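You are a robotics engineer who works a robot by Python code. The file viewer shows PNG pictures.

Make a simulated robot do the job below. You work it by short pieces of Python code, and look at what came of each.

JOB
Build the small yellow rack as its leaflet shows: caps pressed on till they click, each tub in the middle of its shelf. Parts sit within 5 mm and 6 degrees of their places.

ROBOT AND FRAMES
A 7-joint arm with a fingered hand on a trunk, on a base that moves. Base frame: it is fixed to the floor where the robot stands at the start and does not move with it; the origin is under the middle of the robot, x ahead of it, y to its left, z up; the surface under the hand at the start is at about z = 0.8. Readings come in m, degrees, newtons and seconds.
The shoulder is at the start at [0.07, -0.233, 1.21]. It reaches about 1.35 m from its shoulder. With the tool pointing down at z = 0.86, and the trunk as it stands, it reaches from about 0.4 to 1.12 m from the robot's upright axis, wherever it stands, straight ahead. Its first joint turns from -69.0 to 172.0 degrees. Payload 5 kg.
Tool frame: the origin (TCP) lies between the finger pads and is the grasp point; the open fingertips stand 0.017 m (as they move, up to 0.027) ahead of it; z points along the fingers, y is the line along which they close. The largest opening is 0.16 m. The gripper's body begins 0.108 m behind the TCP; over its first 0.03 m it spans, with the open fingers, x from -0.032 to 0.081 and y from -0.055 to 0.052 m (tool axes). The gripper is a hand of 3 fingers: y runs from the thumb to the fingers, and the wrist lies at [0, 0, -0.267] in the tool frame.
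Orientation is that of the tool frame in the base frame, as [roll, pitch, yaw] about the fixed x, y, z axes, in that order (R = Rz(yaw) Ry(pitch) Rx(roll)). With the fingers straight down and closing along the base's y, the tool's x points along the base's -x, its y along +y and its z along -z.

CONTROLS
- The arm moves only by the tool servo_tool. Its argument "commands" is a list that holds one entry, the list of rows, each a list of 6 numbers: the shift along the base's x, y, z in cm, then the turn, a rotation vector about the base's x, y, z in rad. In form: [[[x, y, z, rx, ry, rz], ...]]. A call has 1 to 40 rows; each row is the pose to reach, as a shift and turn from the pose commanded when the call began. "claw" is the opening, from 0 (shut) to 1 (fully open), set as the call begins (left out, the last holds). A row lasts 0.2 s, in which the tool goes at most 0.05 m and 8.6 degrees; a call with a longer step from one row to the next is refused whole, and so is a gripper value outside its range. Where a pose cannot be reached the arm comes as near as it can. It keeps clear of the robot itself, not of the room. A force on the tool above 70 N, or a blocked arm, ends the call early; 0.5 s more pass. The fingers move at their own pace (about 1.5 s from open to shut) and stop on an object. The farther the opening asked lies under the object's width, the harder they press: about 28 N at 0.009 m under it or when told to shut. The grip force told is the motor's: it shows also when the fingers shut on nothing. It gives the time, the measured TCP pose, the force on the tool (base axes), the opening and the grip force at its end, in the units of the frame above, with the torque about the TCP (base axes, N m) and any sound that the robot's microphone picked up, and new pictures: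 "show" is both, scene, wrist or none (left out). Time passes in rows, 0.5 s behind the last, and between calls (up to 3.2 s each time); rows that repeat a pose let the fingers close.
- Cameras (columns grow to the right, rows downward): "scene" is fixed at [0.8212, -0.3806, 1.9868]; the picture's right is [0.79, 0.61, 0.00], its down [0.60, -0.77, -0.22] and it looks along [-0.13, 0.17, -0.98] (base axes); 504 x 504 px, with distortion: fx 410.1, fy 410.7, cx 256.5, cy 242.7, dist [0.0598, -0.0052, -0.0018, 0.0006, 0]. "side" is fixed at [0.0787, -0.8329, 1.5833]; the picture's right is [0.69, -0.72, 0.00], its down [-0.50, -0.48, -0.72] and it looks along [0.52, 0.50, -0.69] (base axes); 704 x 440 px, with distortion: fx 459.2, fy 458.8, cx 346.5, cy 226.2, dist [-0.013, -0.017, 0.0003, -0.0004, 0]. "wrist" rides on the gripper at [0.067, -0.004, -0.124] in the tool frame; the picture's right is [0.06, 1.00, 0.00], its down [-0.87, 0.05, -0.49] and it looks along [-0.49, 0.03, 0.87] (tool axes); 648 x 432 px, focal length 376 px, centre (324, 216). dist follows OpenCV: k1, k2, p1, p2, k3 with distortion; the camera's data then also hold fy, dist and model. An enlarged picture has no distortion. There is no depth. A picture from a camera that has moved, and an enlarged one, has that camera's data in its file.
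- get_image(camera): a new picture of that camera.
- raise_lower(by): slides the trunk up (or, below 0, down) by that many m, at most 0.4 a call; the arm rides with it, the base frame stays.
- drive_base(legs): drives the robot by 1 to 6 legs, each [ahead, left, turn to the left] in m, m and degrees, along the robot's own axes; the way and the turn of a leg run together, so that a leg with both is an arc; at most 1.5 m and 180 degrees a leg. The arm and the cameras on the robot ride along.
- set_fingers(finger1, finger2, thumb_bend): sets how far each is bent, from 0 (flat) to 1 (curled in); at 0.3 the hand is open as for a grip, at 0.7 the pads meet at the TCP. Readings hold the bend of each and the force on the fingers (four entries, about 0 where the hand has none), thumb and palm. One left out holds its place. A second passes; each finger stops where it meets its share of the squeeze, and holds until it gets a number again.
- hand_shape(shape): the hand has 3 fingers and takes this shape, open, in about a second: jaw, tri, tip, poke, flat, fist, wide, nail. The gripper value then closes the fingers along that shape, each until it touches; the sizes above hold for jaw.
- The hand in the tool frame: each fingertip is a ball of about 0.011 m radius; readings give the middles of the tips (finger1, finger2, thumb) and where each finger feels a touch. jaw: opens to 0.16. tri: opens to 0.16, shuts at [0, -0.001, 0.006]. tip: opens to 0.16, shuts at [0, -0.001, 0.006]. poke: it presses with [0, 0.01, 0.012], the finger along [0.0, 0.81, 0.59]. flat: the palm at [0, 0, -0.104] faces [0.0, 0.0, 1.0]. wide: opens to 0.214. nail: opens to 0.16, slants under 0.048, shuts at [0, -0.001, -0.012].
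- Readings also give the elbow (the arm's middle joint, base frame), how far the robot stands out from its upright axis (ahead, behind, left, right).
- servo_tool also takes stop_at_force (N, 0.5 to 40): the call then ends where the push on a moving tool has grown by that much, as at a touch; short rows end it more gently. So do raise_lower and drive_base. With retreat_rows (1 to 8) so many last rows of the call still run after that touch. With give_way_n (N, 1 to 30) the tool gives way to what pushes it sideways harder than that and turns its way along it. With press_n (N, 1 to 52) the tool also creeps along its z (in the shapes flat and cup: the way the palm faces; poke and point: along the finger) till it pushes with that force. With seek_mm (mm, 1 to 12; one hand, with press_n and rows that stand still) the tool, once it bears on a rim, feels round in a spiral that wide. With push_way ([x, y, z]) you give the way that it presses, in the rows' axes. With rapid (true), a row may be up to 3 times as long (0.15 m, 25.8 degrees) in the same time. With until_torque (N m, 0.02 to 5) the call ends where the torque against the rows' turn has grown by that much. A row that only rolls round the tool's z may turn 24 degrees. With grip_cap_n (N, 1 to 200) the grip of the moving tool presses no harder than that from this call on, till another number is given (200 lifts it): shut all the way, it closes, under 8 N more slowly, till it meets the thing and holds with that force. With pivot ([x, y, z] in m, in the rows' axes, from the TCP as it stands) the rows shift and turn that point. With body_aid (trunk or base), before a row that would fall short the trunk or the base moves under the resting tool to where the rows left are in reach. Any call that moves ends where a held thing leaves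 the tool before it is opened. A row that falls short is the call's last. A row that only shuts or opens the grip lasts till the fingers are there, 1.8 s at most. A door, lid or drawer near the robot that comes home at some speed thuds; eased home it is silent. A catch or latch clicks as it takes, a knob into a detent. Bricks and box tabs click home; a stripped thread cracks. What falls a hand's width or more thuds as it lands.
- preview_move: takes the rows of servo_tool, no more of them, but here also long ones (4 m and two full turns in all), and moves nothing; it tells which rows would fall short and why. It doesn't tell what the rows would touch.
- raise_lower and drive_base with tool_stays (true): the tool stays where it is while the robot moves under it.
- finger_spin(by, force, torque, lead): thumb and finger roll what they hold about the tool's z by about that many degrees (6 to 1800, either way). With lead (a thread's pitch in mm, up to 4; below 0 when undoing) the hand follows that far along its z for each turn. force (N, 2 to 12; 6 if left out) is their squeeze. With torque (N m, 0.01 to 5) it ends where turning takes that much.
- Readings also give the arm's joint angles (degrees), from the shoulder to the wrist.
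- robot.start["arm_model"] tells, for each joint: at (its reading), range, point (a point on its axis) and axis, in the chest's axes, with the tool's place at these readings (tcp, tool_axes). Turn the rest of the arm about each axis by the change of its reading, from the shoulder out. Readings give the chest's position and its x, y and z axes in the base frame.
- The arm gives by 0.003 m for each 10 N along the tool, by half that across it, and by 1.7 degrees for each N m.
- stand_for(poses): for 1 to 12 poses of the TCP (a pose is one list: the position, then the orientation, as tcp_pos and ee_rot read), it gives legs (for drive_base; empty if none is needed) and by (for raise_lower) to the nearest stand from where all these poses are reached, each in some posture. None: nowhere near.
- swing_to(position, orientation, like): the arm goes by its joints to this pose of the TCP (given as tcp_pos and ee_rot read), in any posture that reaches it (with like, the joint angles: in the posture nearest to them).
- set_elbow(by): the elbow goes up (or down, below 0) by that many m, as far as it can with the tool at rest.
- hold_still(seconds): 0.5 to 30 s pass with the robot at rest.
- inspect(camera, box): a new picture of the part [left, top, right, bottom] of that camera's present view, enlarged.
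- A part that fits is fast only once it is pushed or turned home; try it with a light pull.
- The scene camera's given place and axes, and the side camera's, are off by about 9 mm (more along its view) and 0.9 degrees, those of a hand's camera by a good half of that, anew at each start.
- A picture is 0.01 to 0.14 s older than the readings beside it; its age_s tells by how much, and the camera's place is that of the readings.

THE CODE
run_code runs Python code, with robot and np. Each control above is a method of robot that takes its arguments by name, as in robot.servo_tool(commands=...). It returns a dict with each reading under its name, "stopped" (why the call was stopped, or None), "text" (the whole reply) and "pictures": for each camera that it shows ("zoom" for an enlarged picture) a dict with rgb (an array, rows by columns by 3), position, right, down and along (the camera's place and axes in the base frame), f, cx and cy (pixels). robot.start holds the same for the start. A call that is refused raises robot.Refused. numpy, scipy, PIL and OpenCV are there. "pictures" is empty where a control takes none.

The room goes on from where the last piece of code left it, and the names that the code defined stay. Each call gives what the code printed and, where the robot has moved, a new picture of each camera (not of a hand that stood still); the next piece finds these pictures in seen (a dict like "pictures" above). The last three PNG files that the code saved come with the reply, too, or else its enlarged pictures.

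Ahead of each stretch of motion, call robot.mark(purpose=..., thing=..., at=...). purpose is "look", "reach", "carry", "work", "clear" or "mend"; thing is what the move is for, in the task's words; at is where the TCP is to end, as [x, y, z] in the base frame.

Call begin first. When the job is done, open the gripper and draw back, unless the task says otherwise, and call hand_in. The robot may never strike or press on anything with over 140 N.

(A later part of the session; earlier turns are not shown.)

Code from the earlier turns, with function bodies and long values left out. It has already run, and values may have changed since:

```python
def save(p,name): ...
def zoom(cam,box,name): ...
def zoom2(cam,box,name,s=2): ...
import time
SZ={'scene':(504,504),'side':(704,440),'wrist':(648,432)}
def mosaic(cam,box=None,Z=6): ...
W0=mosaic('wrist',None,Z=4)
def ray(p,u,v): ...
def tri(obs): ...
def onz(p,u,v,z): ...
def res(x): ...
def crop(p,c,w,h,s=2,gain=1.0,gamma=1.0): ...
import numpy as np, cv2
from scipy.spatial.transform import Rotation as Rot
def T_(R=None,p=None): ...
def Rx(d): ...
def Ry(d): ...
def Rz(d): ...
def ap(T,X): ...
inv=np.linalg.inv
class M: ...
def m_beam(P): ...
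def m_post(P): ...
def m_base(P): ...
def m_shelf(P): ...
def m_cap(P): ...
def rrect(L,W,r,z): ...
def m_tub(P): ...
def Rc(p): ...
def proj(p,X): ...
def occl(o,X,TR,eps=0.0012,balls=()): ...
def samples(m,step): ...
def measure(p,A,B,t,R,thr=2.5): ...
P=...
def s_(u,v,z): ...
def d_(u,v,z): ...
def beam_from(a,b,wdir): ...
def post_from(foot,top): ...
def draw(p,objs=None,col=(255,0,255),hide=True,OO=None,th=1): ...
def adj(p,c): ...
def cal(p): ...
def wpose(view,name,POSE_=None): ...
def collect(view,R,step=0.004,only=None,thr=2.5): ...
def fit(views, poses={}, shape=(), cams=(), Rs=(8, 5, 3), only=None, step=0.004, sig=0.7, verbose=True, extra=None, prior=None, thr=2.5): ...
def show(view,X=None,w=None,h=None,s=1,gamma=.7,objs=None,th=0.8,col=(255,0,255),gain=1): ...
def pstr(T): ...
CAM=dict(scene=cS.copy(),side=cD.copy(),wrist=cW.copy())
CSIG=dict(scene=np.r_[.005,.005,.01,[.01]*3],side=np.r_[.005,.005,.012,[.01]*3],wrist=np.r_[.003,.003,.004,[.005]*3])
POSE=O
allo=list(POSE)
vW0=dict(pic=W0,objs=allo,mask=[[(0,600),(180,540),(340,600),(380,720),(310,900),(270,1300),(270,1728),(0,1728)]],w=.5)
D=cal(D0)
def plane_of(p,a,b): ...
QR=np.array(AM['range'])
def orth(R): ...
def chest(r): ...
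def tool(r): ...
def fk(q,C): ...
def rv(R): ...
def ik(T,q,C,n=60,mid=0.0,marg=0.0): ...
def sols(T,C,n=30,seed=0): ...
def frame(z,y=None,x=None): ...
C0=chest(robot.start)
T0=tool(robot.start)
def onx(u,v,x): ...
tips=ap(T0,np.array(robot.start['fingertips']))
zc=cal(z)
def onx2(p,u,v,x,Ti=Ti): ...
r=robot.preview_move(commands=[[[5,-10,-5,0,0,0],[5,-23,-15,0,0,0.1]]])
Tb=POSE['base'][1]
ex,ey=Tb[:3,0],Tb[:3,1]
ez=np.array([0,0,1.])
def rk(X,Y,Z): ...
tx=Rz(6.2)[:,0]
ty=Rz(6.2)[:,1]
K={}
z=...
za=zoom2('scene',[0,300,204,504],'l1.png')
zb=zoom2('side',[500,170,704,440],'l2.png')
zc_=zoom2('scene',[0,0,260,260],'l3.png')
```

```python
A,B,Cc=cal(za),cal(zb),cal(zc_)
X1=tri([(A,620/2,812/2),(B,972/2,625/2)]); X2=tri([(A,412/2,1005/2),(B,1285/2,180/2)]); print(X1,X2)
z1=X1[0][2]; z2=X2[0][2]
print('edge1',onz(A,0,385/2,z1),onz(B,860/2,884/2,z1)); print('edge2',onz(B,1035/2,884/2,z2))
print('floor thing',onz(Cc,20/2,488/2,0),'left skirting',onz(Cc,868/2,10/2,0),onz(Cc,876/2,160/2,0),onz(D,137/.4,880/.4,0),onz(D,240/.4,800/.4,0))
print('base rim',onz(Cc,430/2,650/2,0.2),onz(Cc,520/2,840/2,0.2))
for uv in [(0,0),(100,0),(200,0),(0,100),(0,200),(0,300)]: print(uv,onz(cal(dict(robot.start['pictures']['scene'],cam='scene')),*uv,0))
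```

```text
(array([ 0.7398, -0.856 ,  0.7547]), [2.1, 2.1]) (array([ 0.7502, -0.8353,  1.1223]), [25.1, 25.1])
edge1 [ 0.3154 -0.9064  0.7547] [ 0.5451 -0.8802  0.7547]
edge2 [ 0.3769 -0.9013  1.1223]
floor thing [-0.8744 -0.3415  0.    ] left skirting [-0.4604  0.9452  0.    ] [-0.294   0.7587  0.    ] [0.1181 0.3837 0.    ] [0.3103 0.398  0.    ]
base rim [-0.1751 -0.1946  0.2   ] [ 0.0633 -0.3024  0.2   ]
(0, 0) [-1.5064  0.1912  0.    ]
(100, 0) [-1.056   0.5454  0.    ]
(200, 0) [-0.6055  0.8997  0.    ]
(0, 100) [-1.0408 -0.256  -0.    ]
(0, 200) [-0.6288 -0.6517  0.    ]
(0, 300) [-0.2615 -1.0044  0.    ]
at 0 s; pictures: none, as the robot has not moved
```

```python
src4='''
TY=6.15; tx=Rz(TY)[:,0]; ty=Rz(TY)[:,1]; ez=np.array([0,0,1.])
def obox(T,lo,hi):
    lo=np.array(lo,float); hi=np.array(hi,float); return (T@T_(None,(lo+hi)/2),(hi-lo)/2)
TT=T_(Rz(TY),[0.340,0.382,0])   # table frame: front left corner
ROOM=dict(table=obox(TT,[0,-1.2,0],[.585,0,.8064]),back=obox(T_(Rz(TY),[.912,.484,0]),[0,-3,0],[1,1,3]),left=obox(T_(Rz(TY),[.912,.484,0]),[-.95,0,0],[1,1,3]),
  unit=obox(T_(Rz(TY),[.74,-.85,0]),[-1.5,-1,0],[.08,0,2.2]),
  leaf=obox(T_(Rz(7.4)@Ry(29.6),[.757,-.334,.808]),[0,-.42,0],[.02,0,.30]))
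def bdist(b,X):
    T,h=b; q=np.abs((X-T[:3,3])@T[:3,:3])-h; return np.linalg.norm(np.maximum(q,0),axis=1)+np.minimum(q.max(1),0)
def objboxes(n,t,T):
    if t=='post': return {n:obox(T,[-.011,-.011,0],[.011,.011,.36]),**{n+'s%d'%i:obox(T,[-.0185,-.0063,z-.0063],[.0185,.0063,z+.0063]) for i,z in enumerate((.087,.207,.327))}}
    if t=='beam': return {n:obox(T,[-.154,0,-.030],[.154,.0028,0]),n+'l':obox(T,[-.127,0,-.030],[.127,.015,-.010]),n+'h1':obox(T,[.127,0,-.036],[.154,.0028,0]),n+'h2':obox(T,[-.154,0,-.036],[-.127,.0028,0])}
    if t=='shelf': return {n:obox(T,[-.08,-.127,0],[.08,.127,.0093])}
    if t=='cap': return {n:obox(T,[-.0143,-.0143,0],[.0143,.0143,.014])}
    if t=='tub': return {n:obox(T,[-.064,-.043,0],[.064,.043,.049])}
    if t=='base': return {n:obox(T,[-.1,-.17,0],[.1,.17,.008]),**{n+'k%d%d'%(a,b):obox(T,[a*.07-.0145,b*.14-.0145,0],[a*.07+.0145,b*.14+.0145,.048]) for a in(1,-1) for b in(1,-1)}}
def world(skip=(),poses=None):
    B=dict(ROOM)
    for n,(t,T) in (poses or POSE).items():
        if n in skip or n.startswith('h') or n.startswith('_'): continue
        B.update(objboxes(n,t,T))
    return B
def finger_chain(yt):
    # tip |y| -> base, k1, k2, tip in (|y|,z)
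    s=(0.0915-yt)/0.080
    a=np.radians(np.array([35,22,6])+s*np.array([-25,-42,-54])); L=[.052,.041,.029]; p=[np.array([.041,-.105])]
    for l,t in zip(L,a): p.append(p[-1]+l*np.array([np.sin(t),np.cos(t)]))
    zt_=0.0055+0.0105*(1-(2*s-1)**2); e=np.array([yt,zt_])-p[-1]
    return [q+e*k for q,k in zip(p,(0,.4,.75,1))]
def hand_spheres(w):
    S=[];N=[]
    ch=finger_chain(w/2+.011)
    for x,g in((0,-1),(.015,1),(-.015,1)):
        for i,(r0,r1,n) in enumerate(((.014,.0145,4),(.0145,.0125,4),(.0125,.011,4))):
            for t in np.arange(1,n+1)/n:
                q=ch[i]+(ch[i+1]-ch[i])*t; S.append([x,g*q[0],q[1],r0+(r1-r0)*t]); N.append('tip' if i==2 else 'finger')
    for z in(-.135,-.155):
        for y in(-.024,0,.024): S.append([0,y,z,.035]); N.append('palm')
    S+=[[.068,-.004,-.133,.02],[.078,-.004,-.15,.02],[.05,0,-.15,.02],[.065,0,-.18,.015]]; N+=['cam']*4
    for z in(-.19,-.215,-.24): S.append([0,0,z,.045]); N.append('flange')
    S.append([0,0,-.267,.055]); N.append('wrist')
    return np.array(S),N
def arm_spheres(pts):
    S=[];N=[]
    for a,b,r,n,nm in((2,3,.075,5,'upper'),(3,4,.062,7,'fore'),(4,5,.055,2,'wrist')):
        for t in np.arange(n)/n: S.append(np.r_[pts[a]+(pts[b]-pts[a])*t,r]); N.append(nm)
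    S.append(np.r_[pts[3],.078]); N.append('elbow')
    return np.array(S),N
def clear(S,N,B):
    best={}
    for k,b in B.items():
        d=bdist(b,S[:,:3])-S[:,3]
        for i in np.where(d<0.15)[0]:
            if N[i] not in best or d[i]<best[N[i]][0]: best[N[i]]=(d[i],k)
    return best
def armclear(q,C,B):
    F,pts,ax=fk(q,C); S,N=arm_spheres(pts); d=min((bdist(b,S[:,:3])-S[:,3]).min() for b in B.values())
    tr=obox(C,[-.14,-.165,-.55],[.14,.165,.25]); k=np.array([n!='upper' for n in N])
    return min(d,(bdist(tr,S[k,:3])-S[k,3]).min())
def margin(q): return np.min(np.minimum(q-QR[:,0],QR[:,1]-q)[:6])
def family(T,C,q,step=8):
    # the elbow's circle through q
    out=[q]
    for sg in(1,-1):
        p=q.copy(); prev=None
        for k in range(25):
            F,pts,ax=fk(p,C); J=np.vstack([np.cross(ax,F[:3,3]-pts).T,ax.T]); n=np.linalg.svd(J)[2][-1]
            n=n*(sg*np.sign(n[2]+1e-9) if prev is None else np.sign(n@prev)); prev=n
            p2=p+n*step
            if (p2<QR[:,0]).any() or (p2>QR[:,1]).any(): break
            p,e=ik(T,p2,C,n=8)
            if e>1e-3: break
            out=out+[p] if sg>0 else [p]+out
    return out
SEEDS=[[80,25,-90,100,-60,10,0],[50,60,-60,90,-30,60,0],[0,40,-30,120,30,-20,0],[100,70,-120,100,0,60,0],[110,10,-120,80,-40,50,0]]
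def anysol(T,C):
    for s in SEEDS:
        s=np.array(s,float); F,_,_=fk(s,C)
        a=np.degrees(np.arctan2(T[:3,0]@F[:3,1],T[:3,0]@F[:3,0])); s[6]=np.clip(a,-165,165)
        q,e=ik(T,s,C,n=40)
        if e<1e-3: yield q
def bestq(T,C,B):
    best=(-9,None,0,0)
    for n,q in enumerate(anysol(T,C)):
        for p in family(T,C,q,12):
            m=margin(p); 
            if min(m,30)/30<=best[0]: continue
            c=armclear(p,C,B); sc=min(min(m,30)/30,min(c,.08)/.08)
            if sc>best[0]: best=(sc,p,m,c)
        if best[0]>0.5: break
    return best
'''
open('col.py','w').write(src4); exec(src4)
def rack_posts():
    return {nm:['post',POSE['base'][1]@T_(None,[gx*.07,gy*.14,.008])] for nm,(gx,gy) in dict(BL=(1,1),FL=(-1,1),BR=(1,-1),FR=(-1,-1)).items()}
B0=dict(ROOM); B1_=dict(ROOM); 
for n,(t,T) in rack_posts().items(): B1_[n]=objboxes(n,t,T)[n]
K={}
K['pickP4']=(T_(frame(-ez,x=-tx),[.545,.054,.825]),B0); K['pickP1']=(T_(frame(-ez,x=-tx),[.52,.23,.825]),B0)
for nm,(gx,gy) in dict(BL=(1,1),FR=(-1,-1),BR=(1,-1)).items(): K['post'+nm]=(T_(frame(ey,x=-ez),rk(gx*.07,gy*.14,.18)),B0)
K['pickB4']=(T_(frame(-ez,x=-tx),[.61,-.68,.825]),B1_); K['pickB6']=(T_(frame(-ez,x=-tx),[.58,.373,.825]),B1_); K['pickB5']=(T_(frame(-ez,y=tx),[.708,-.225,.825]),B1_)
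for z in (.093,.42): K['back%.2f'%z]=(T_(frame(ex,y=ez),rk(.066,0,z)),B1_)
K['stLay']=(T_(frame(-ez,x=-ex),rk(0,-.14,.385)),B1_); K['stTake']=(T_(frame(ey,y=ez),rk(0,-.145,.375)),B1_)
K['front1']=(T_(frame(-ez,y=ex),rk(-.076,0,.098)),B1_); K['frontTop']=(T_(frame(-ez,y=ex),rk(-.09,0,.42)),B1_)
K['shelfpick']=(T_(frame(ty*.9-ez*.4,y=-tx),[.885,.09,.91]),B1_); K['shelfup']=(T_(frame(ty*.9-ez*.4,y=-tx),[.885,.09,1.1]),B1_)
K['shelfput']=(T_(frame(ey*.9-ex*.4,y=ez),rk(.02,-.11,.107)),B1_); K['shelfTop']=(T_(frame(ey*.9-ex*.4,y=ez),rk(.02,-.11,.42)),B1_)
K['tubpick']=(T_(frame(tx*.35-ez*.94,x=-tx),[.81,-.07,.84]),B1_); K['tubput']=(T_(frame(ex*.94-ez*.34,x=ez),rk(-.045,0,.14)),B1_)
K['capC4']=(T_(frame(-ez,x=-tx),[.783,.375,.825]),B1_); K['capFR']=(T_(frame(-ez,x=-tx),rk(-.07,-.14,.40)),B1_)
t0=time.time()
for dx,dy,dz in [(-.15,0,.3),(-.22,0,.2),(-.22,0,.3),(-.3,0,.2)]:
    C=C0.copy(); C[:3,3]+=[dx,dy,dz]; print('stance',dx,dy,dz)
    for k,(T,B) in K.items():
        sc,q,m,c=bestq(T,C,B)
        print('  ',k,'NONE' if q is None else '%s m %d c %.3f elbow %s'%(np.round(q).astype(int),m,c,fk(q,C)[1][3].round(2)))
print(time.time()-t0)
```

```text
stance -0.15 0 0.3
   pickP4 [  84    9 -124   88  -55   -5   74] m 23 c 0.277 elbow [ 0.47 -0.29  1.43]
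   pickP1 [  78   -6 -116   75  -63   -5   76] m 17 c 0.157 elbow [ 0.46 -0.14  1.38]
   postBL [  64   46 -114   79   30   54  -18] m 33 c 0.137 elbow [ 0.29 -0.61  1.31]
   postFR [  58   66 -113   81   38   73  -17] m 33 c 0.103 elbow [ 0.13 -0.73  1.36]
   postBR [ 52  53 -99  57  53  82   8] m 30 c 0.113 elbow [ 0.2  -0.66  1.28]
   pickB4 [  80   55 -120   65  -53   10    9] m 27 c 0.136 elbow [ 0.26 -0.67  1.43]
   pickB6 [ 61 -22 -80  34 -78 -32  44] m 0 c 0.038 elbow [0.37 0.01 1.27]
   pickB5 [  82   26 -119   71  -57    3  132] m 27 c 0.059 elbow [ 0.43 -0.45  1.42]
   back0.09 [  1  34 -47 100  49  -8  27] m 35 c 0.091 elbow [-0.05 -0.52  1.03]
   back0.42 [ 31  52 -71 132  69 -43  15] m 12 c 0.142 elbow [ 0.12 -0.66  1.2 ]
   stLay [ 124   52 -133  113  -69   13   57] m 13 c 0.164 elbow [ 0.23 -0.66  1.69]
   stTake [ 46  74 -67  91 -19  72  50] m 42 c 0.081 elbow [ 0.07 -0.76  1.39]
   front1 [  90   43 -124  114  -58  -13  159] m 22 c 0.077 elbow [ 0.35 -0.59  1.49]
   frontTop [ 126   45 -128  128  -67   13  170] m 15 c 0.215 elbow [ 0.27 -0.61  1.74]
   shelfpick NONE
   shelfup [  82   12 -124   39   20   63    1] m 22 c 0.056 elbow [ 0.47 -0.32  1.41]
   shelfput [  60   43 -113   48    0  103   42] m 11 c 0.086 elbow [ 0.29 -0.59  1.28]
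   shelfTop [  84   62 -113   81   -1   94   61] m 21 c 0.114 elbow [ 0.21 -0.71  1.47]
   tubpick [ 47  16 -48  65 -62 -54   4] m 21 c 0.012 elbow [ 0.34 -0.36  1.15]
   tubput [  7  49 -65 123  60 -39 113] m 21 c 0.133 elbow [-0.02 -0.63  1.12]
   capC4 NONE
   capFR [ 127   58 -131  123  -73   11   53] m 10 c 0.134 elbow [ 0.19 -0.7   1.68]
stance -0.22 0 0.2
   pickP4 [  91    9 -121   85  -59    3   71] m 24 c 0.277 elbow [ 0.41 -0.29  1.4 ]
   pickP1 [  85   -5 -113   73  -67    2   73] m 16 c 0.154 elbow [ 0.4  -0.15  1.35]
   postBL [  73   45 -116   78   33   54   -8] m 31 c 0.130 elbow [ 0.25 -0.6   1.27]
   postFR [  69   67 -116   82   39   72   -8] m 30 c 0.105 elbow [ 0.08 -0.74  1.3 ]
   postBR [ 60  54 -98  58  46  82  10] m 33 c 0.109 elbow [ 0.16 -0.66  1.22]
   pickB4 [  87   51 -120   59  -61   14    6] m 22 c 0.139 elbow [ 0.22 -0.65  1.37]
   pickB6 NONE
   pickB5 [  88   23 -119   65  -62   11  128] m 21 c 0.061 elbow [ 0.38 -0.42  1.37]
   back0.09 [ 14  40 -56 105  51 -21  29] m 32 c 0.084 elbow [-0.02 -0.57  0.98]
   back0.42 [ 63  56 -94 129  68 -57  29] m 14 c 0.128 elbow [ 0.16 -0.68  1.25]
   stLay [ 130   46 -133  103  -72   23   51] m 11 c 0.212 elbow [ 0.18 -0.62  1.65]
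   stTake [  87   71 -116   86   31   72   93] m 31 c 0.093 elbow [ 0.07 -0.75  1.38]
   front1 [  98   42 -121  111  -64   -3  158] m 20 c 0.080 elbow [ 0.29 -0.59  1.45]
   frontTop [ 137   39 -132  118  -65   26  163] m 14 c 0.268 elbow [ 0.18 -0.56  1.72]
   shelfpick NONE
   shelfup [  81   -1 -115    8    0   83  -10] m 6 c 0.042 elbow [ 0.4  -0.19  1.3 ]
   shelfput [  66   44 -109   48    1  105   52] m 10 c 0.080 elbow [ 0.24 -0.59  1.22]
   shelfTop [  86   59 -103   74   -4   97   70] m 17 c 0.137 elbow [ 0.17 -0.7   1.38]
   tubpick [ 54  11 -38  57 -69 -58   1] m 14 c 0.008 elbow [ 0.31 -0.32  1.1 ]
   tubput [ 36  55 -89 127  66 -54 119] m 17 c 0.175 elbow [ 0.06 -0.67  1.12]
   capC4 NONE
   capFR [ 136   50 -136  113  -72   23   49] m 10 c 0.190 elbow [ 0.13 -0.65  1.67]
stance -0.22 0 0.3
   pickP4 [  80    9 -117   77  -61   -3   63] m 23 c 0.277 elbow [ 0.4  -0.29  1.4 ]
   pickP1 [  75   -6 -109   63  -68   -6   65] m 16 c 0.158 elbow [ 0.38 -0.14  1.35]
   postBL [  64   40 -113   67   36   58   -9] m 34 c 0.131 elbow [ 0.25 -0.56  1.29]
   postFR [  56   60 -111   70   51   75   -1] m 33 c 0.131 elbow [ 0.1  -0.7   1.32]
   postBR [ 54  50 -89  52   3  87 -32] m 28 c 0.150 elbow [ 0.17 -0.64  1.28]
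   pickB4 [  76   47 -112   50  -58   13    2] m 26 c 0.138 elbow [ 0.24 -0.62  1.39]
   pickB6 NONE
   pickB5 [  81   20 -121   56  -57   11  126] m 26 c 0.063 elbow [ 0.38 -0.39  1.41]
   back0.09 [ 13  36 -59  93  53 -13  34] m 31 c 0.089 elbow [-0.02 -0.54  1.05]
   back0.42 [ 39  52 -74 124  62 -45  26] m 20 c 0.137 elbow [ 0.09 -0.65  1.22]
   stLay [ 121   48 -132  103  -68   16   53] m 15 c 0.200 elbow [ 0.21 -0.63  1.69]
   stTake [  75   66 -112   80   37   74   90] m 34 c 0.107 elbow [ 0.09 -0.73  1.43]
   front1 [  91   40 -124  105  -57   -7  155] m 22 c 0.079 elbow [ 0.3  -0.57  1.5 ]
   frontTop [ 125   41 -128  119  -66   16  164] m 18 c 0.245 elbow [ 0.23 -0.58  1.74]
   shelfpick NONE
   shelfup NONE
   shelfput [  58   32 -109   26   -1  114   44] m 0 c 0.083 elbow [ 0.26 -0.5   1.24]
   shelfTop [  81   56 -107   69   -1   98   64] m 16 c 0.153 elbow [ 0.19 -0.68  1.44]
   tubpick [  42  -21   17   52   51  -59 -151] m 1 c 0.008 elbow [ 0.23 -0.04  1.14]
   tubput [ 20  50 -74 117  57 -44 122] m 26 c 0.203 elbow [-0.01 -0.64  1.15]
   capC4 NONE
   capFR [ 124   53 -131  113  -71   13   49] m 12 c 0.168 elbow [ 0.16 -0.66  1.69]
stance -0.3 0 0.2
   pickP4 [  90    5 -122   72  -59   10   63] m 24 c 0.277 elbow [ 0.33 -0.25  1.39]
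   pickP1 [  83   -8 -111   57  -70    5   61] m 14 c 0.152 elbow [ 0.31 -0.12  1.33]
   postBL [  71   37 -112   63   39   60    2] m 34 c 0.122 elbow [ 0.2  -0.55  1.24]
   postFR [  65   59 -110   69   52   75    9] m 32 c 0.123 elbow [ 0.05 -0.7   1.26]
   postBR [ 62  47 -89  47   4  89 -23] m 26 c 0.143 elbow [ 0.13 -0.62  1.22]
   pickB4 [  84   39 -123   37  -62   25    0] m 22 c 0.148 elbow [ 0.22 -0.56  1.34]
   pickB6 NONE
   pickB5 [  83   14 -115   40  -67   16  115] m 16 c 0.044 elbow [ 0.32 -0.33  1.33]
   back0.09 [ 29  41 -69  96  53 -26  39] m 31 c 0.083 elbow [-0.   -0.57  1.02]
   back0.42 [  86   53 -117  120   58  -61   55] m 24 c 0.119 elbow [ 0.14 -0.66  1.37]
   stLay [ 125   40 -132   90  -72   26   46] m 12 c 0.261 elbow [ 0.15 -0.57  1.64]
   stTake [  81   61 -111   72   46   75  108] m 36 c 0.135 elbow [ 0.06 -0.71  1.35]
   front1 [  98   38 -122   99  -63    2  152] m 21 c 0.080 elbow [ 0.23 -0.55  1.46]
   frontTop [ 131   36 -130  106  -68   27  156] m 16 c 0.298 elbow [ 0.14 -0.54  1.7 ]
   shelfpick NONE
   shelfup NONE
   shelfput NONE
   shelfTop [ 83  50 -99  59   0 104  75] m 11 c 0.165 elbow [ 0.15 -0.64  1.35]
   tubpick [  59  -21   29   37   57  -52 -158] m 1 c 0.004 elbow [ 0.24 -0.05  1.16]
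   tubput [  66   52 -118  119   58  -60  145] m 25 c 0.185 elbow [ 0.1  -0.65  1.24]
   capC4 NONE
   capFR [ 131   45 -134  101  -72   25   43] m 12 c 0.231 elbow [ 0.1  -0.61  1.66]
11.798755407333374
at 0 s; pictures: none, as the robot has not moved
```

```python
def lean(d,n,rho): return d*np.cos(np.radians(rho))-n*np.sin(np.radians(rho))
g=np.radians(10)
B2_=dict(B1_); B2_['rack']=obox(Tb,[-.088,-.155,0],[.088,.155,.355])
for n in('red','green','blue'): B2_.update(objboxes(n,*POSE[n]))
dpk=lean(ty*np.cos(g)-ez*np.sin(g),-tx,25); dpt=lean(ey*np.cos(g)-ex*np.sin(g),ez,25)
K['shelfpick']=(T_(frame(dpk,y=-tx),[.888,.11,.905]),B2_); K['shelfup']=(T_(frame(dpk,y=-tx),[.888,.11,1.09]),B2_)
K['shelfpick1']=(T_(frame(dpk,y=-tx),[.798,.10,.905]),B2_)
K['shelfput']=(T_(frame(dpt,y=ez),rk(.01,-.10,.107)),B1_); K['shelfTop']=(T_(frame(dpt,y=ez),rk(.01,-.10,.40)),B1_)
K['tubpick']=(T_(frame(tx*.17-ez*.985,x=-tx),[.81,-.07,.84]),B1_)
def Cst(dx,dy,h,dz): return T_(Rz(h),[dx,dy,dz])@C0
res_={}
t0=time.time()
for st in [(dx,dy,h,dz) for dx in (0,-.08,-.16) for dy in (0.02,-.1) for h in (0,20) for dz in (.15,.3)]:
    C=Cst(*st); res_[st]={k:bestq(T,C,B)[0] for k,(T,B) in K.items()}
    print(st,{k:round(v,2) for k,v in res_[st].items() if v<.35})
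print(time.time()-t0)
```

```text
(0, 0.02, 0, 0.15) {'pickB6': np.float64(0.25), 'back0.42': -9, 'stLay': np.float64(0.19), 'front1': -9, 'frontTop': -9, 'shelfpick': np.float64(-0.24), 'tubput': -9, 'capC4': np.float64(0.11), 'capFR': np.float64(0.08), 'shelfpick1': np.float64(-0.71)}
(0, 0.02, 0, 0.3) {'pickB6': np.float64(0.28), 'back0.42': -9, 'stLay': np.float64(0.31), 'frontTop': -9, 'shelfpick': np.float64(-0.36), 'capC4': -9, 'capFR': np.float64(0.1), 'shelfpick1': np.float64(-0.71)}
(0, 0.02, 20, 0.15) {'pickB6': np.float64(0.29), 'back0.42': -9, 'stLay': np.float64(0.2), 'front1': -9, 'frontTop': -9, 'shelfpick': np.float64(0.09), 'tubput': -9, 'capFR': -9, 'shelfpick1': np.float64(-0.47)}
(0, 0.02, 20, 0.3) {'pickB6': np.float64(0.26), 'back0.42': -9, 'stLay': np.float64(0.17), 'front1': np.float64(0.26), 'frontTop': -9, 'shelfpick': np.float64(0.14), 'tubput': np.float64(0.34), 'capFR': -9, 'shelfpick1': np.float64(-0.34)}
(0, -0.1, 0, 0.15) {'pickP1': np.float64(0.33), 'pickB6': -9, 'back0.09': np.float64(0.33), 'back0.42': -9, 'stLay': np.float64(0.3), 'front1': np.float64(0.15), 'frontTop': np.float64(0.01), 'shelfpick': np.float64(-0.02), 'shelfput': np.float64(0.31), 'shelfTop': np.float64(-0.03), 'tubput': -9, 'capC4': -9, 'capFR': np.float64(0.02), 'shelfpick1': np.float64(-0.48)}
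(0, -0.1, 0, 0.3) {'pickP1': np.float64(0.34), 'pickB6': -9, 'back0.42': -9, 'stLay': np.float64(0.27), 'front1': -9, 'frontTop': -9, 'shelfpick': np.float64(-0.24), 'shelfTop': np.float64(0.16), 'tubput': np.float64(-0.61), 'capC4': -9, 'capFR': -9, 'shelfpick1': np.float64(-0.58)}
(0, -0.1, 20, 0.15) {'pickB6': np.float64(0.32), 'back0.09': np.float64(0.11), 'back0.42': -9, 'stLay': np.float64(0.02), 'front1': -9, 'frontTop': -9, 'shelfpick': np.float64(0.29), 'tubput': -9, 'capFR': -9, 'shelfpick1': np.float64(-0.03)}
(0, -0.1, 20, 0.3) {'pickB6': np.float64(0.27), 'back0.42': -9, 'stLay': -9, 'front1': -9, 'frontTop': -9, 'shelfpick': np.float64(0.3), 'tubput': np.float64(-0.49), 'capC4': np.float64(0.34), 'capFR': -9, 'shelfpick1': np.float64(-0.07)}
(-0.08, 0.02, 0, 0.15) {'pickB6': np.float64(0.25), 'back0.42': -9, 'stLay': np.float64(0.27), 'frontTop': np.float64(0.31), 'shelfpick': np.float64(-0.81), 'shelfup': np.float64(0.26), 'tubput': np.float64(0.01), 'capC4': -9, 'capFR': np.float64(0.19), 'shelfpick1': np.float64(-1.04)}
(-0.08, 0.02, 0, 0.3) {'pickB6': np.float64(0.25), 'back0.42': np.float64(0.18), 'stLay': np.float64(0.34), 'frontTop': -9, 'shelfpick': np.float64(-0.79), 'shelfup': np.float64(0.31), 'capC4': -9, 'capFR': np.float64(0.33), 'shelfpick1': np.float64(-1.15)}
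(-0.08, 0.02, 20, 0.15) {'pickB6': np.float64(0.29), 'back0.42': -9, 'front1': np.float64(0.16), 'frontTop': -9, 'shelfpick': np.float64(-0.35), 'shelfup': np.float64(0.3), 'tubput': -9, 'capFR': np.float64(0.25), 'shelfpick1': np.float64(-0.78)}
(-0.08, 0.02, 20, 0.3) {'pickB6': np.float64(0.28), 'back0.42': -9, 'frontTop': -9, 'shelfpick': np.float64(-0.34), 'capFR': np.float64(0.19), 'shelfpick1': np.float64(-0.75)}
(-0.08, -0.1, 0, 0.15) {'pickB6': -9, 'back0.42': -9, 'front1': -9, 'frontTop': np.float64(0.09), 'shelfpick': np.float64(-0.62), 'shelfup': np.float64(0.35), 'shelfTop': np.float64(0.14), 'tubput': np.float64(0.04), 'capC4': -9, 'shelfpick1': np.float64(-0.81)}
(-0.08, -0.1, 0, 0.3) {'pickB6': -9, 'back0.42': np.float64(0.21), 'frontTop': np.float64(0.24), 'shelfpick': np.float64(-0.95), 'shelfTop': np.float64(0.2), 'tubput': np.float64(0.24), 'capC4': -9, 'capFR': np.float64(0.31), 'shelfpick1': np.float64(-1.01)}
(-0.08, -0.1, 20, 0.15) {'postBR': np.float64(0.31), 'pickB6': np.float64(0.31), 'back0.42': -9, 'front1': -9, 'frontTop': np.float64(0.0), 'shelfpick': np.float64(-0.08), 'tubput': -9, 'capC4': np.float64(0.26), 'capFR': np.float64(0.07), 'shelfpick1': np.float64(-0.61)}
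(-0.08, -0.1, 20, 0.3) {'pickB6': np.float64(0.3), 'back0.42': -9, 'stLay': np.float64(0.31), 'front1': -9, 'frontTop': -9, 'shelfpick': np.float64(-0.22), 'tubput': np.float64(-0.04), 'capC4': np.float64(0.23), 'capFR': np.float64(0.01), 'shelfpick1': np.float64(-0.52)}
(-0.16, 0.02, 0, 0.15) {'pickB6': np.float64(0.2), 'back0.42': np.float64(0.17), 'stLay': np.float64(0.29), 'shelfpick': np.float64(-0.81), 'shelfup': np.float64(0.02), 'tubpick': np.float64(0.31), 'tubput': np.float64(0.24), 'capC4': -9, 'capFR': np.float64(0.26), 'shelfpick1': np.float64(-1.5)}
(-0.16, 0.02, 0, 0.3) {'pickB6': np.float64(0.11), 'shelfpick': np.float64(-0.94), 'shelfup': np.float64(0.06), 'capC4': -9, 'capFR': np.float64(0.33), 'shelfpick1': np.float64(-1.11)}
(-0.16, 0.02, 20, 0.15) {'pickB6': np.float64(0.27), 'back0.42': -9, 'frontTop': -9, 'shelfpick': np.float64(-0.85), 'shelfup': np.float64(0.16), 'tubput': np.float64(0.04), 'shelfpick1': np.float64(-1.14)}
(-0.16, 0.02, 20, 0.3) {'pickB6': np.float64(0.31), 'back0.42': np.float64(0.21), 'frontTop': np.float64(0.03), 'shelfpick': np.float64(-0.48), 'shelfup': np.float64(0.29), 'shelfpick1': np.float64(-1.14)}
(-0.16, -0.1, 0, 0.15) {'pickP1': np.float64(0.32), 'pickB6': -9, 'back0.42': np.float64(0.21), 'front1': np.float64(0.26), 'frontTop': -9, 'shelfpick': np.float64(-1.28), 'shelfup': np.float64(0.11), 'shelfTop': np.float64(0.26), 'tubpick': np.float64(0.3), 'tubput': np.float64(0.28), 'capC4': -9, 'shelfpick1': np.float64(-1.31)}
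(-0.16, -0.1, 0, 0.3) {'pickP1': np.float64(0.31), 'pickB6': -9, 'frontTop': -9, 'shelfpick': np.float64(-1.13), 'shelfup': np.float64(0.11), 'capC4': -9, 'shelfpick1': np.float64(-1.52)}
(-0.16, -0.1, 20, 0.15) {'pickB6': np.float64(0.28), 'back0.42': -9, 'front1': -9, 'frontTop': -9, 'shelfpick': np.float64(-0.66), 'shelfup': np.float64(0.27), 'tubput': np.float64(0.03), 'capC4': np.float64(0.21), 'shelfpick1': np.float64(-0.89)}
(-0.16, -0.1, 20, 0.3) {'pickB6': np.float64(0.33), 'back0.42': np.float64(0.2), 'stLay': np.float64(0.17), 'front1': -9, 'frontTop': -9, 'shelfpick': np.float64(-0.94), 'capC4': -9, 'capFR': np.float64(0.35), 'shelfpick1': np.float64(-0.99)}
70.55769181251526
at 0 s; pictures: none, as the robot has not moved
```

```python
def Blev(k):
    B=dict(B1_); B['rack']=obox(Tb,[-.088,-.155,0],[.088,.155,.113+.12*(k-1)])
    for n in('red','green','blue'): B.update(objboxes(n,*POSE[n]))
    return B
t0=time.time()
for k,rho,gam in [(1,20,15),(1,20,28),(2,20,15),(2,20,28),(3,0,15),(3,0,28),(3,20,28)]:
    g=np.radians(gam); Ts=POSE['S%d'%k][1]; c=ap(Ts,[0,-.112,.0046])
    T=T_(frame(lean(ty*np.cos(g)-ez*np.sin(g),-tx,rho),y=-tx),c); out=[]
    for st in [(dx,dy,h,dz) for dx in (0.04,-.05) for dy in (0.02,-.15) for h in (0,25,50) for dz in (.0,.2,.33)]:
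        sc,q,m,cl=bestq(T,Cst(*st),Blev(k)); out.append((round(float(sc),2),st,None if q is None else np.round(q).astype(int).tolist(),round(float(cl),3)))
    out.sort(key=lambda a:-a[0]); print(k,rho,gam,c)
    for o in out[:4]: print('    ',o)
print(time.time()-t0)
```

```text
1 20 15 [0.7987 0.0919 0.8941]
     (0.67, (0.04, -0.15, 50, 0.2), [60, 78, -120, 112, 43, -3, -30], 0.054)
     (0.65, (0.04, -0.15, 50, 0.33), [49, 67, -120, 97, 53, -1, -27], 0.052)
     (0.65, (-0.05, -0.15, 50, 0.0), [-46, 123, -20, 116, 59, -8, -6], 0.052)
     (0.57, (0.04, 0.02, 50, 0.0), [-19, 115, -57, 127, 62, 6, -20], 0.046)
1 20 28 [0.7987 0.0919 0.8941]
     (0.82, (0.04, -0.15, 50, 0.33), [52, 72, -115, 105, 35, -9, -33], 0.065)
     (0.77, (0.04, -0.15, 50, 0.2), [69, 81, -122, 117, 25, -12, -31], 0.062)
     (0.73, (0.04, 0.02, 50, 0.2), [-35, 99, -36, 118, 43, 0, -31], 0.059)
     (0.71, (0.04, 0.02, 50, 0.33), [50, 82, -124, 105, 44, 2, -34], 0.057)
2 20 15 [0.8437 0.0978 0.8942]
     (0.77, (0.04, -0.15, 50, 0.33), [37, 69, -100, 93, 43, 5, -27], 0.062)
     (0.73, (0.04, -0.15, 50, 0.2), [23, 79, -74, 108, 30, 2, -30], 0.058)
     (0.68, (-0.05, -0.15, 50, 0.0), [-45, 120, -16, 111, 53, -5, -3], 0.059)
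     (0.66, (-0.05, -0.15, 50, 0.33), [57, 64, -125, 82, 51, 5, -13], 0.052)
2 20 28 [0.8437 0.0978 0.8942]
     (1.0, (0.04, -0.15, 50, 0.2), [64, 82, -112, 113, 20, -9, -29], 0.083)
     (1.0, (0.04, -0.15, 50, 0.33), [54, 71, -114, 100, 32, -6, -29], 0.081)
     (0.87, (0.04, 0.02, 50, 0.2), [-33, 98, -34, 113, 38, 2, -28], 0.069)
     (0.85, (-0.05, -0.15, 50, 0.33), [62, 69, -121, 90, 31, 1, -21], 0.072)
3 0 15 [0.8888 0.1033 0.8944]
     (0.56, (-0.05, 0.02, 50, 0.33), [29, 70, -86, 63, 40, 51, -10], 0.044)
     (0.44, (-0.05, 0.02, 50, 0.2), [24, 83, -72, 80, 27, 48, -16], 0.035)
     (0.43, (0.04, 0.02, 50, 0.33), [-14, 68, -26, 80, 0, 47, -42], 0.034)
     (0.41, (0.04, 0.02, 25, 0.33), [49, 53, -91, 72, 2, 47, -37], 0.033)
3 0 28 [0.8888 0.1033 0.8944]
     (0.5, (-0.05, 0.02, 25, 0.33), [72, 45, -128, 63, 22, 43, -15], 0.04)
     (0.49, (0.04, 0.02, 0, 0.33), [75, 19, -131, 62, 15, 42, -18], 0.039)
     (0.48, (-0.05, 0.02, 25, 0.2), [86, 52, -132, 77, 14, 41, -16], 0.038)
     (0.48, (-0.05, 0.02, 50, 0.0), [-1, 106, -40, 98, 15, 40, -10], 0.039)
3 20 28 [0.8888 0.1033 0.8944]
     (1.0, (0.04, 0.02, 50, 0.2), [-21, 95, -39, 109, 31, 6, -26], 0.082)
     (1.0, (0.04, 0.02, 50, 0.33), [46, 81, -112, 96, 37, 8, -27], 0.085)
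     (0.89, (0.04, -0.15, 50, 0.33), [20, 71, -67, 96, 15, 1, -35], 0.071)
     (0.89, (-0.05, -0.15, 50, 0.33), [62, 68, -120, 84, 30, 4, -18], 0.072)
53.94041848182678
at 0 s; pictures: none, as the robot has not moved
```

```python
src5='''
from scipy.spatial.transform import Slerp
ST=dict(r=robot.start); LOG=[]
def keep(r,quiet=False):
    if 'tcp_pos' in r: ST['r']=r; LOG.append({k:v for k,v in r.items() if k!='pictures'})
    if not quiet:
        known={'stopped','text','time_s','tcp_pos','ee_rot','wrist_force','torque','width','grip_force','shape','bend','finger forces','fingertips','joint angles','elbow','trunk travel left (down, up)','robot x, y, heading','stands out','chest position','chest axes','pictures'}
        print('t',r.get('time_s'),'stop',r['stopped'],'| tcp',r.get('tcp_pos'),r.get('ee_rot'),'F',r.get('wrist_force'),'M',r.get('torque'),'w',r.get('width'),'g',r.get('grip_force'),'q',r.get('joint angles'),{k:v for k,v in r.items() if k not in known})
    return r
def now(): return tool(ST['r'])
def tr(T,d): T=T.copy(); T[:3,3]+=np.array(d,float); return T
def rotabout(T,R,c): c=np.array(c,float); return T_(R,c-R@c)@T
def smooth_path(W,v=0.04,w=7.0,blend=0.04,vend=0.25,v0=0.35):
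    # W: poses incl. the start; gives one pose a row, corners rounded
    k=v/np.radians(w); X=[W[0][:3,3]]; Qs=[Rot.from_matrix(W[0][:3,:3]).as_quat()]; ds=0.001
    for A,B in zip(W[:-1],W[1:]):
        r=rv(B[:3,:3]@A[:3,:3].T); L=max(np.linalg.norm(B[:3,3]-A[:3,3]),k*np.linalg.norm(r)); n=max(1,int(np.ceil(L/ds))); t=np.arange(1,n+1)/n
        X+=list(A[:3,3]+t[:,None]*(B[:3,3]-A[:3,3])); Qs+=list((Rot.from_rotvec(t[:,None]*r)*Rot.from_matrix(A[:3,:3])).as_quat())
    X=np.array(X); Qs=np.array(Qs)
    for i in range(1,len(Qs)):
        if Qs[i]@Qs[i-1]<0: Qs[i]*=-1
    Y=np.c_[X,Qs]; m=min(int(blend/ds),len(Y)-1)
    if m>1 and len(W)>2:
        Z=np.r_[2*Y[0]-Y[m:0:-1],Y,2*Y[-1]-Y[-2:-m-2:-1]]; ker=np.hanning(2*m+1); ker/=ker.sum()
        Y=np.stack([np.convolve(Z[:,j],ker,'valid') for j in range(7)],1)
    Rs=Rot.from_quat(Y[:,3:]); d=np.maximum(np.linalg.norm(np.diff(Y[:,:3],axis=0),axis=1),k*(Rs[1:]*Rs[:-1].inv()).magnitude())+1e-9
    s=np.r_[0,np.cumsum(d)]; L=s[-1]; sm=(s[1:]+s[:-1])/2; a=v/3.0
    vel=np.minimum(v,np.minimum(np.sqrt((v0*v)**2+2*a*sm),np.sqrt((vend*v)**2+2*a*0.7*(L-sm)))); tt=np.r_[0,np.cumsum(d/vel)]
    n=max(1,int(np.ceil(tt[-1]))); tq=np.arange(1,n+1)/n*tt[-1]; tq[-1]=tt[-1]
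    Pq=np.stack([np.interp(tq,tt,Y[:,j]) for j in range(3)],1); Rq=Slerp(tt,Rs)(tq).as_matrix()
    return [T_(R,p) for R,p in zip(Rq,Pq)]
def rows_of(path,T0_=None):
    A=now() if T0_ is None else T0_
    return [[float(x) for x in np.r_[(T[:3,3]-A[:3,3])*100,rv(T[:3,:3]@A[:3,:3].T)]] for T in path]
def held_spheres(t,H):
    if t=='post': X=[[0,0,z,.0125] for z in np.linspace(.012,.348,20)]
    elif t=='beam': X=[[x,.0014,z,.002] for x in(-.152,-.14,-.128,.128,.14,.152) for z in(-.002,-.012,-.034) if not(abs(x)==.14 and z<-.02)]+[[x,.0075,z,.0075] for x in np.linspace(-.119,.119,14) for z in(-.0175,-.0225)]+[[x,.0014,-.002,.002] for x in np.linspace(-.119,.119,14)]
    elif t=='shelf': X=[[x,y,.00465,.00465] for x in np.linspace(-.0748,.0748,9) for y in np.linspace(-.122,.122,13)]
    elif t=='tub': X=[[x*(.054+z*.11),y*(.035+z*.08),z,.006] for x in(-1,-.5,0,.5,1) for y in(-1,0,1) for z in(.006,.025,.043)]
    elif t=='cap': X=[[x*.007,y*.007,.007,.007] for x in(-1,1) for y in(-1,1)]
    X=np.array(X); return np.c_[ap(H,X[:,:3]),X[:,3]]
def check(path,w,held=None,skip=(),q=None,C=None,B=None,lim=0.04,verbose=True,sub=2):
    q=np.array(ST['r']['joint angles'],float) if q is None else np.array(q,float); C=chest(ST['r']) if C is None else C
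    B=B or world(skip); HS,HN=hand_spheres(w); best={}; qs=[]; bad=[]
    if held: Hs=held_spheres(*held); HS=np.r_[HS,Hs]; HN=HN+['held']*len(Hs)
    for i,T in enumerate(path):
        q,e=ik(T,q,C,n=15,mid=0.03); qs.append(q)
        if e>2e-3: bad.append(i)
        S,N=arm_spheres(fk(q,C)[1]); S=np.r_[S,np.c_[ap(T,HS[:,:3]),HS[:,3]]]; N=N+HN
        if i and sub>1:
            A=path[i-1]; Tm=T_(Rot.from_rotvec(rv(T[:3,:3]@A[:3,:3].T)/2).as_matrix()@A[:3,:3],(A[:3,3]+T[:3,3])/2); S=np.r_[S,np.c_[ap(Tm,HS[:,:3]),HS[:,3]]]; N=N+HN
        for k,(d,o) in clear(S,N,B).items():
            if k not in best or d<best[k][0]: best[k]=(d,o,i)
    qs=np.array(qs)
    if verbose: print('rows',len(path),'ikbad',bad,'margin',int(min(margin(x) for x in qs)),'q7',qs[:,6].min().round(),qs[:,6].max().round(),'qend',qs[-1].round(),{k:'%dmm %s@%d'%(round(d*1000),o,i) for k,(d,o,i) in best.items() if d<(lim if k in('tip','finger','held','palm','cam') else .08)})
    return qs
def prev(path):
    t=robot.preview_move(commands=[rows_of(path)[:40] if len(path)<=40 else rows_of(path[1::2]+[path[-1]])[:40]])['text']; print('preview:',t.split('\\nfingertips')[0]); return 'every row is in reach' in t
def run(path,quiet=False,**k):
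    A=now()
    while True:
        r=keep(robot.servo_tool(commands=[rows_of(path[:40],A)],**k),quiet)
        if len(path)<=40 or r['stopped']: return r
        A=path[39]; path=path[40:]
def go(*W,v=0.04,w=7.0,blend=0.04,hold=0,vend=.25,**k):
    p=smooth_path([now()]+list(W),v,w,blend,vend); return run(p+[p[-1]]*hold,**k)
def mark(purpose,thing,T):
    robot.mark(purpose=purpose,thing=thing,at=[round(float(x),3) for x in (T[:3,3] if np.ndim(T)==2 else T)])
def claw(w): return float(np.clip(w/0.16,0,1))
'''
open('mot.py','w').write(src5); exec(src5)
Tp=POSE['P4'][1]; G4=T_(frame(-ez,x=-Tp[:3,2]),ap(Tp,[0,0,.165])); G4[2,3]=P['zt']+.014+.011
mark('reach','post',tr(G4,[0,0,.08]))
r=keep(robot.raise_lower(by=0.30,tool_stays=True))
r=keep(robot.drive_base(legs=[[-0.18,0,0]],tool_stays=True))
print(r['text'])
```

```text
t 5.0 stop None | tcp [0.5074, 0.2947, 1.0583] [-180.0, -0.1, 180.0] F [-0.1, -0.7, -0.5] M [-0.04, -0.02, -0.02] w 0.16 g 0.1 q [95.6, -10.5, -106.2, 102.3, -72.0, 1.6, 112.3] {}
t 9.1 stop None | tcp [0.503, 0.2947, 1.0601] [-180.0, -0.2, 180.0] F [0.2, 0.7, 0.0] M [-0.01, -0.03, 0.01] w 0.16 g 0.1 q [96.6, -9.5, -109.9, 81.4, -70.1, 9.4, 91.4] {}
time_s: 9.1
tcp_pos: [0.503, 0.2947, 1.0601]
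ee_rot: [-180.0, -0.2, 180.0]
wrist_force: [0.2, 0.7, 0.0]
torque: [-0.01, -0.03, 0.01]
width: 0.16
grip_force: 0.1
shape: jaw
bend: [0.3, 0.3, 0.3]
finger forces: [0.1, 0.1, 0.0, 0.1, 0.0, 0.0]
fingertips: [[0.0151, 0.0895, 0.0065], [-0.0151, 0.0899, 0.0065], [0.0004, -0.0921, 0.0051]]
joint angles: [96.6, -9.5, -109.9, 81.4, -70.1, 9.4, 91.4]
elbow: [0.4308, -0.106, 1.5602]
trunk travel left (down, up): [-0.899, 0.041]
robot x, y, heading: [-0.1821, -0.0016, -0.3]
stands out: [0.734, 0.28, 0.397, 0.313]
chest position: [-0.1786, -0.0007, 1.508]
chest axes: [[1.0, 0.0001, -0.0047], [-0.0001, 1.0, 0.0003], [0.0047, -0.0003, 1.0]]
at 9 s; pictures: scene, wrist, side
```

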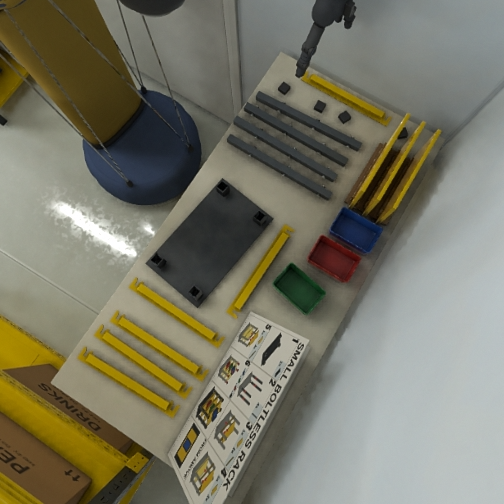

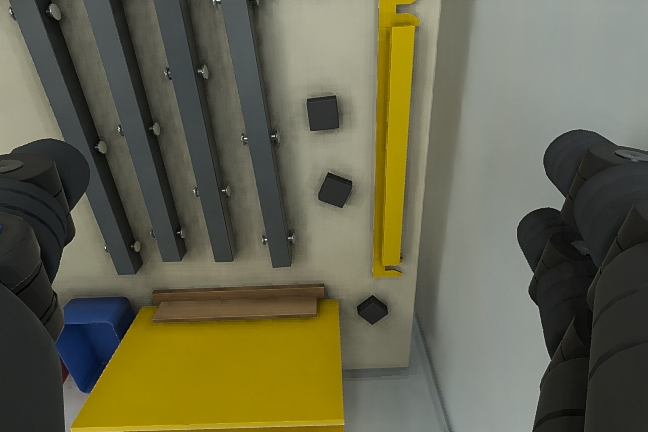

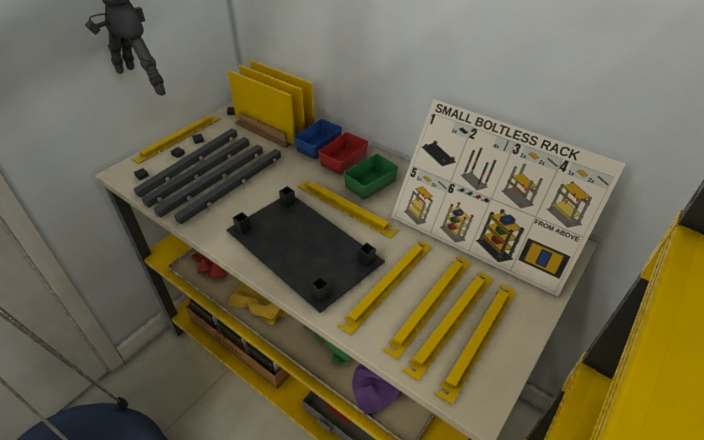

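```python
def wview(objs,Z=3,box=None,**k):
    p=mosaic('wrist',box,Z=Z); r=ST['r']; T=now()
    # the robot's fingers hide things
    HS,HN=hand_spheres(r['width']); balls=[(ap(T,s[:3]),s[3]+.005) for s,n in zip(HS,HN) if n in('tip','finger')]
    return dict(pic=p,objs=list(objs),tool=T,balls=balls,r={a:b for a,b in r.items() if a!='pictures'},w=k.get('w',.5))
def robot_balls(r,pad=.012):
    T=tool(r); HS,HN=hand_spheres(r['width']); S,N=arm_spheres(fk(np.array(r['joint angles']),chest(r))[1])
    return [(ap(T,s[:3]),s[3]+(.005 if n in('tip','finger') else pad)) for s,n in zip(HS,HN)]+[(s[:3],s[3]+pad+.01) for s in S]
def fview(cam,objs,X,pad=12,Z=6):
    p0=cal(dict(robot.start['pictures'][cam],cam=cam)); u=proj(p0,np.atleast_2d(X)); W,H=SZ[cam]
    box=[max(0,u[:,0].min()-pad),max(0,u[:,1].min()-pad),min(W,u[:,0].max()+pad),min(H,u[:,1].max()+pad)]
    for i,t in((0,W/Z),(1,H/Z)):
        if box[i+2]-box[i]<t: c=np.clip((box[i]+box[i+2])/2,t/2,(W,H)[i]-t/2); box[i]=c-t/2; box[i+2]=c+t/2
    r=ST['r']; return dict(pic=mosaic(cam,box,Z),objs=list(objs),tool=now(),balls=robot_balls(r),r={a:b for a,b in r.items() if a!='pictures'})
vW1=wview(allo)
def campose_err(v,Rs=(8,5,3)):
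    old=CAM[v['pic']['cam']].copy(); sg=CSIG[v['pic']['cam']].copy(); CSIG[v['pic']['cam']]=sg*100
    fit([v],cams=[v['pic']['cam']],Rs=Rs,verbose=False); d=CAM[v['pic']['cam']]-old; CAM[v['pic']['cam']]=old; CSIG[v['pic']['cam']]=sg
    R=Rc(v['pic']); return 'shift mm',(R@d[:3]*1000).round(2),'rot deg',np.degrees(R@d[3:]).round(3)
print(campose_err(vW0)); print(campose_err(vW1))
print(inv(now())@T_(Rc(vW1['pic']),vW1['pic']['position'])); print(inv(T0)@T_(Rc(W0),W0['position']))
vh=fview('side',[],ap(now(),[[0,-.11,.02],[0,.11,.02],[.08,0,-.2]]))
save(show(vh,objs=[],gamma=.5,s=1.3),'l1.png')
```

```text
('shift mm', array([-0.05,  0.11, -0.09]), 'rot deg', array([-0.013, -0.012, -0.006]))
('shift mm', array([ 0.08, -0.12,  0.28]), 'rot deg', array([ 0.006, -0.107, -0.053]))
[[ 0.0629 -0.8694 -0.49    0.0663]
 [ 0.998   0.0551  0.0303 -0.0048]
 [ 0.0006 -0.4909  0.8712 -0.1232]
 [ 0.      0.      0.      1.    ]]
[[ 0.0617 -0.8687 -0.4914  0.0661]
 [ 0.9981  0.0538  0.0303 -0.0058]
 [ 0.0001 -0.4924  0.8704 -0.124 ]
 [ 0.      0.      0.      1.    ]]
at 9 s; pictures: l1.png
```

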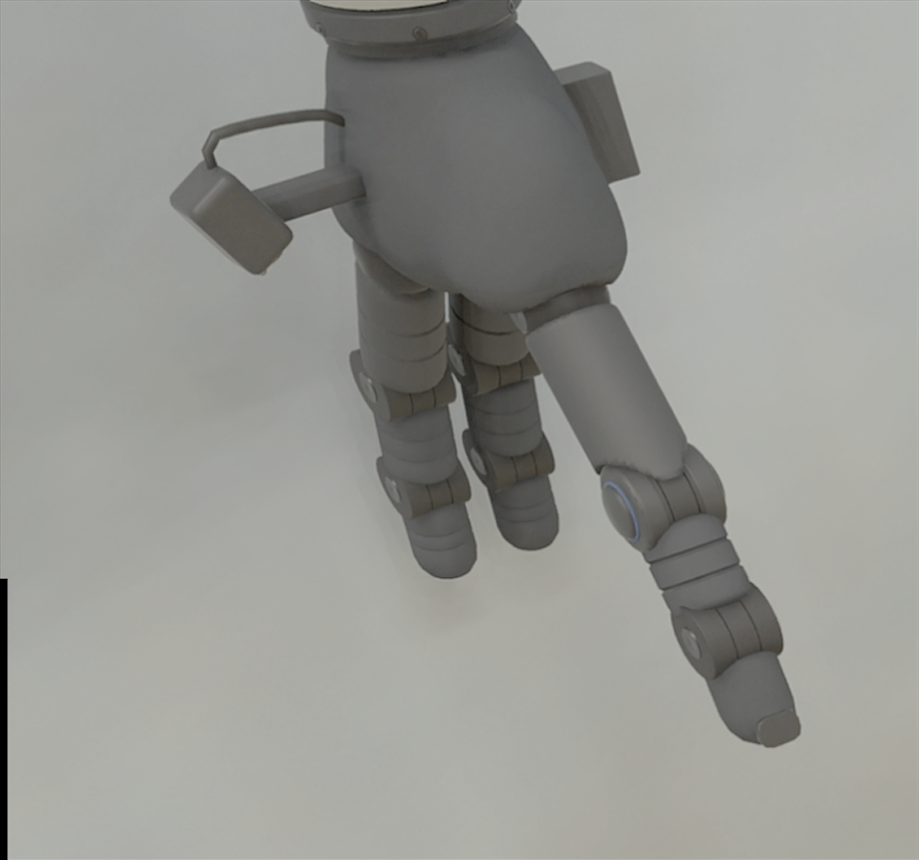

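```python
W=[tr(G4,[0,0,.13]),tr(G4,[0,0,.06])]
p=smooth_path([now()]+W); qs=check(p,.1); prev(p)
mark('reach','post',W[-1])
r=run(p+[p[-1]],claw=claw(.036))
print(r['fingertips'],r['bend'],r['elbow'])
```

```text
rows 11 ikbad [] margin 14 q7 72.0 90.0 qend [  86.   11. -117.   89.  -62.   -3.   72.] {'tip': '37mm P3@10'}
preview: every row is in reach
t 12.4 stop None | tcp [0.5372, 0.0545, 0.8902] [179.9, 0.1, -173.6] F [0.6, -1.0, -0.6] M [0.0, 0.03, 0.0] w 0.0363 g 0.0 q [88.7, 9.6, -121.4, 90.2, -58.3, -1.7, 74.2] {"joints allow a turn about the tool's z of": [110.0, -260.0]}
[[0.0146, 0.028, 0.0058], [-0.0149, 0.0279, 0.0062], [-0.0004, -0.0307, 0.0047]] [0.61, 0.61, 0.61] [0.4416, -0.2961, 1.4806]
at 12 s; pictures: scene, wrist, side
```

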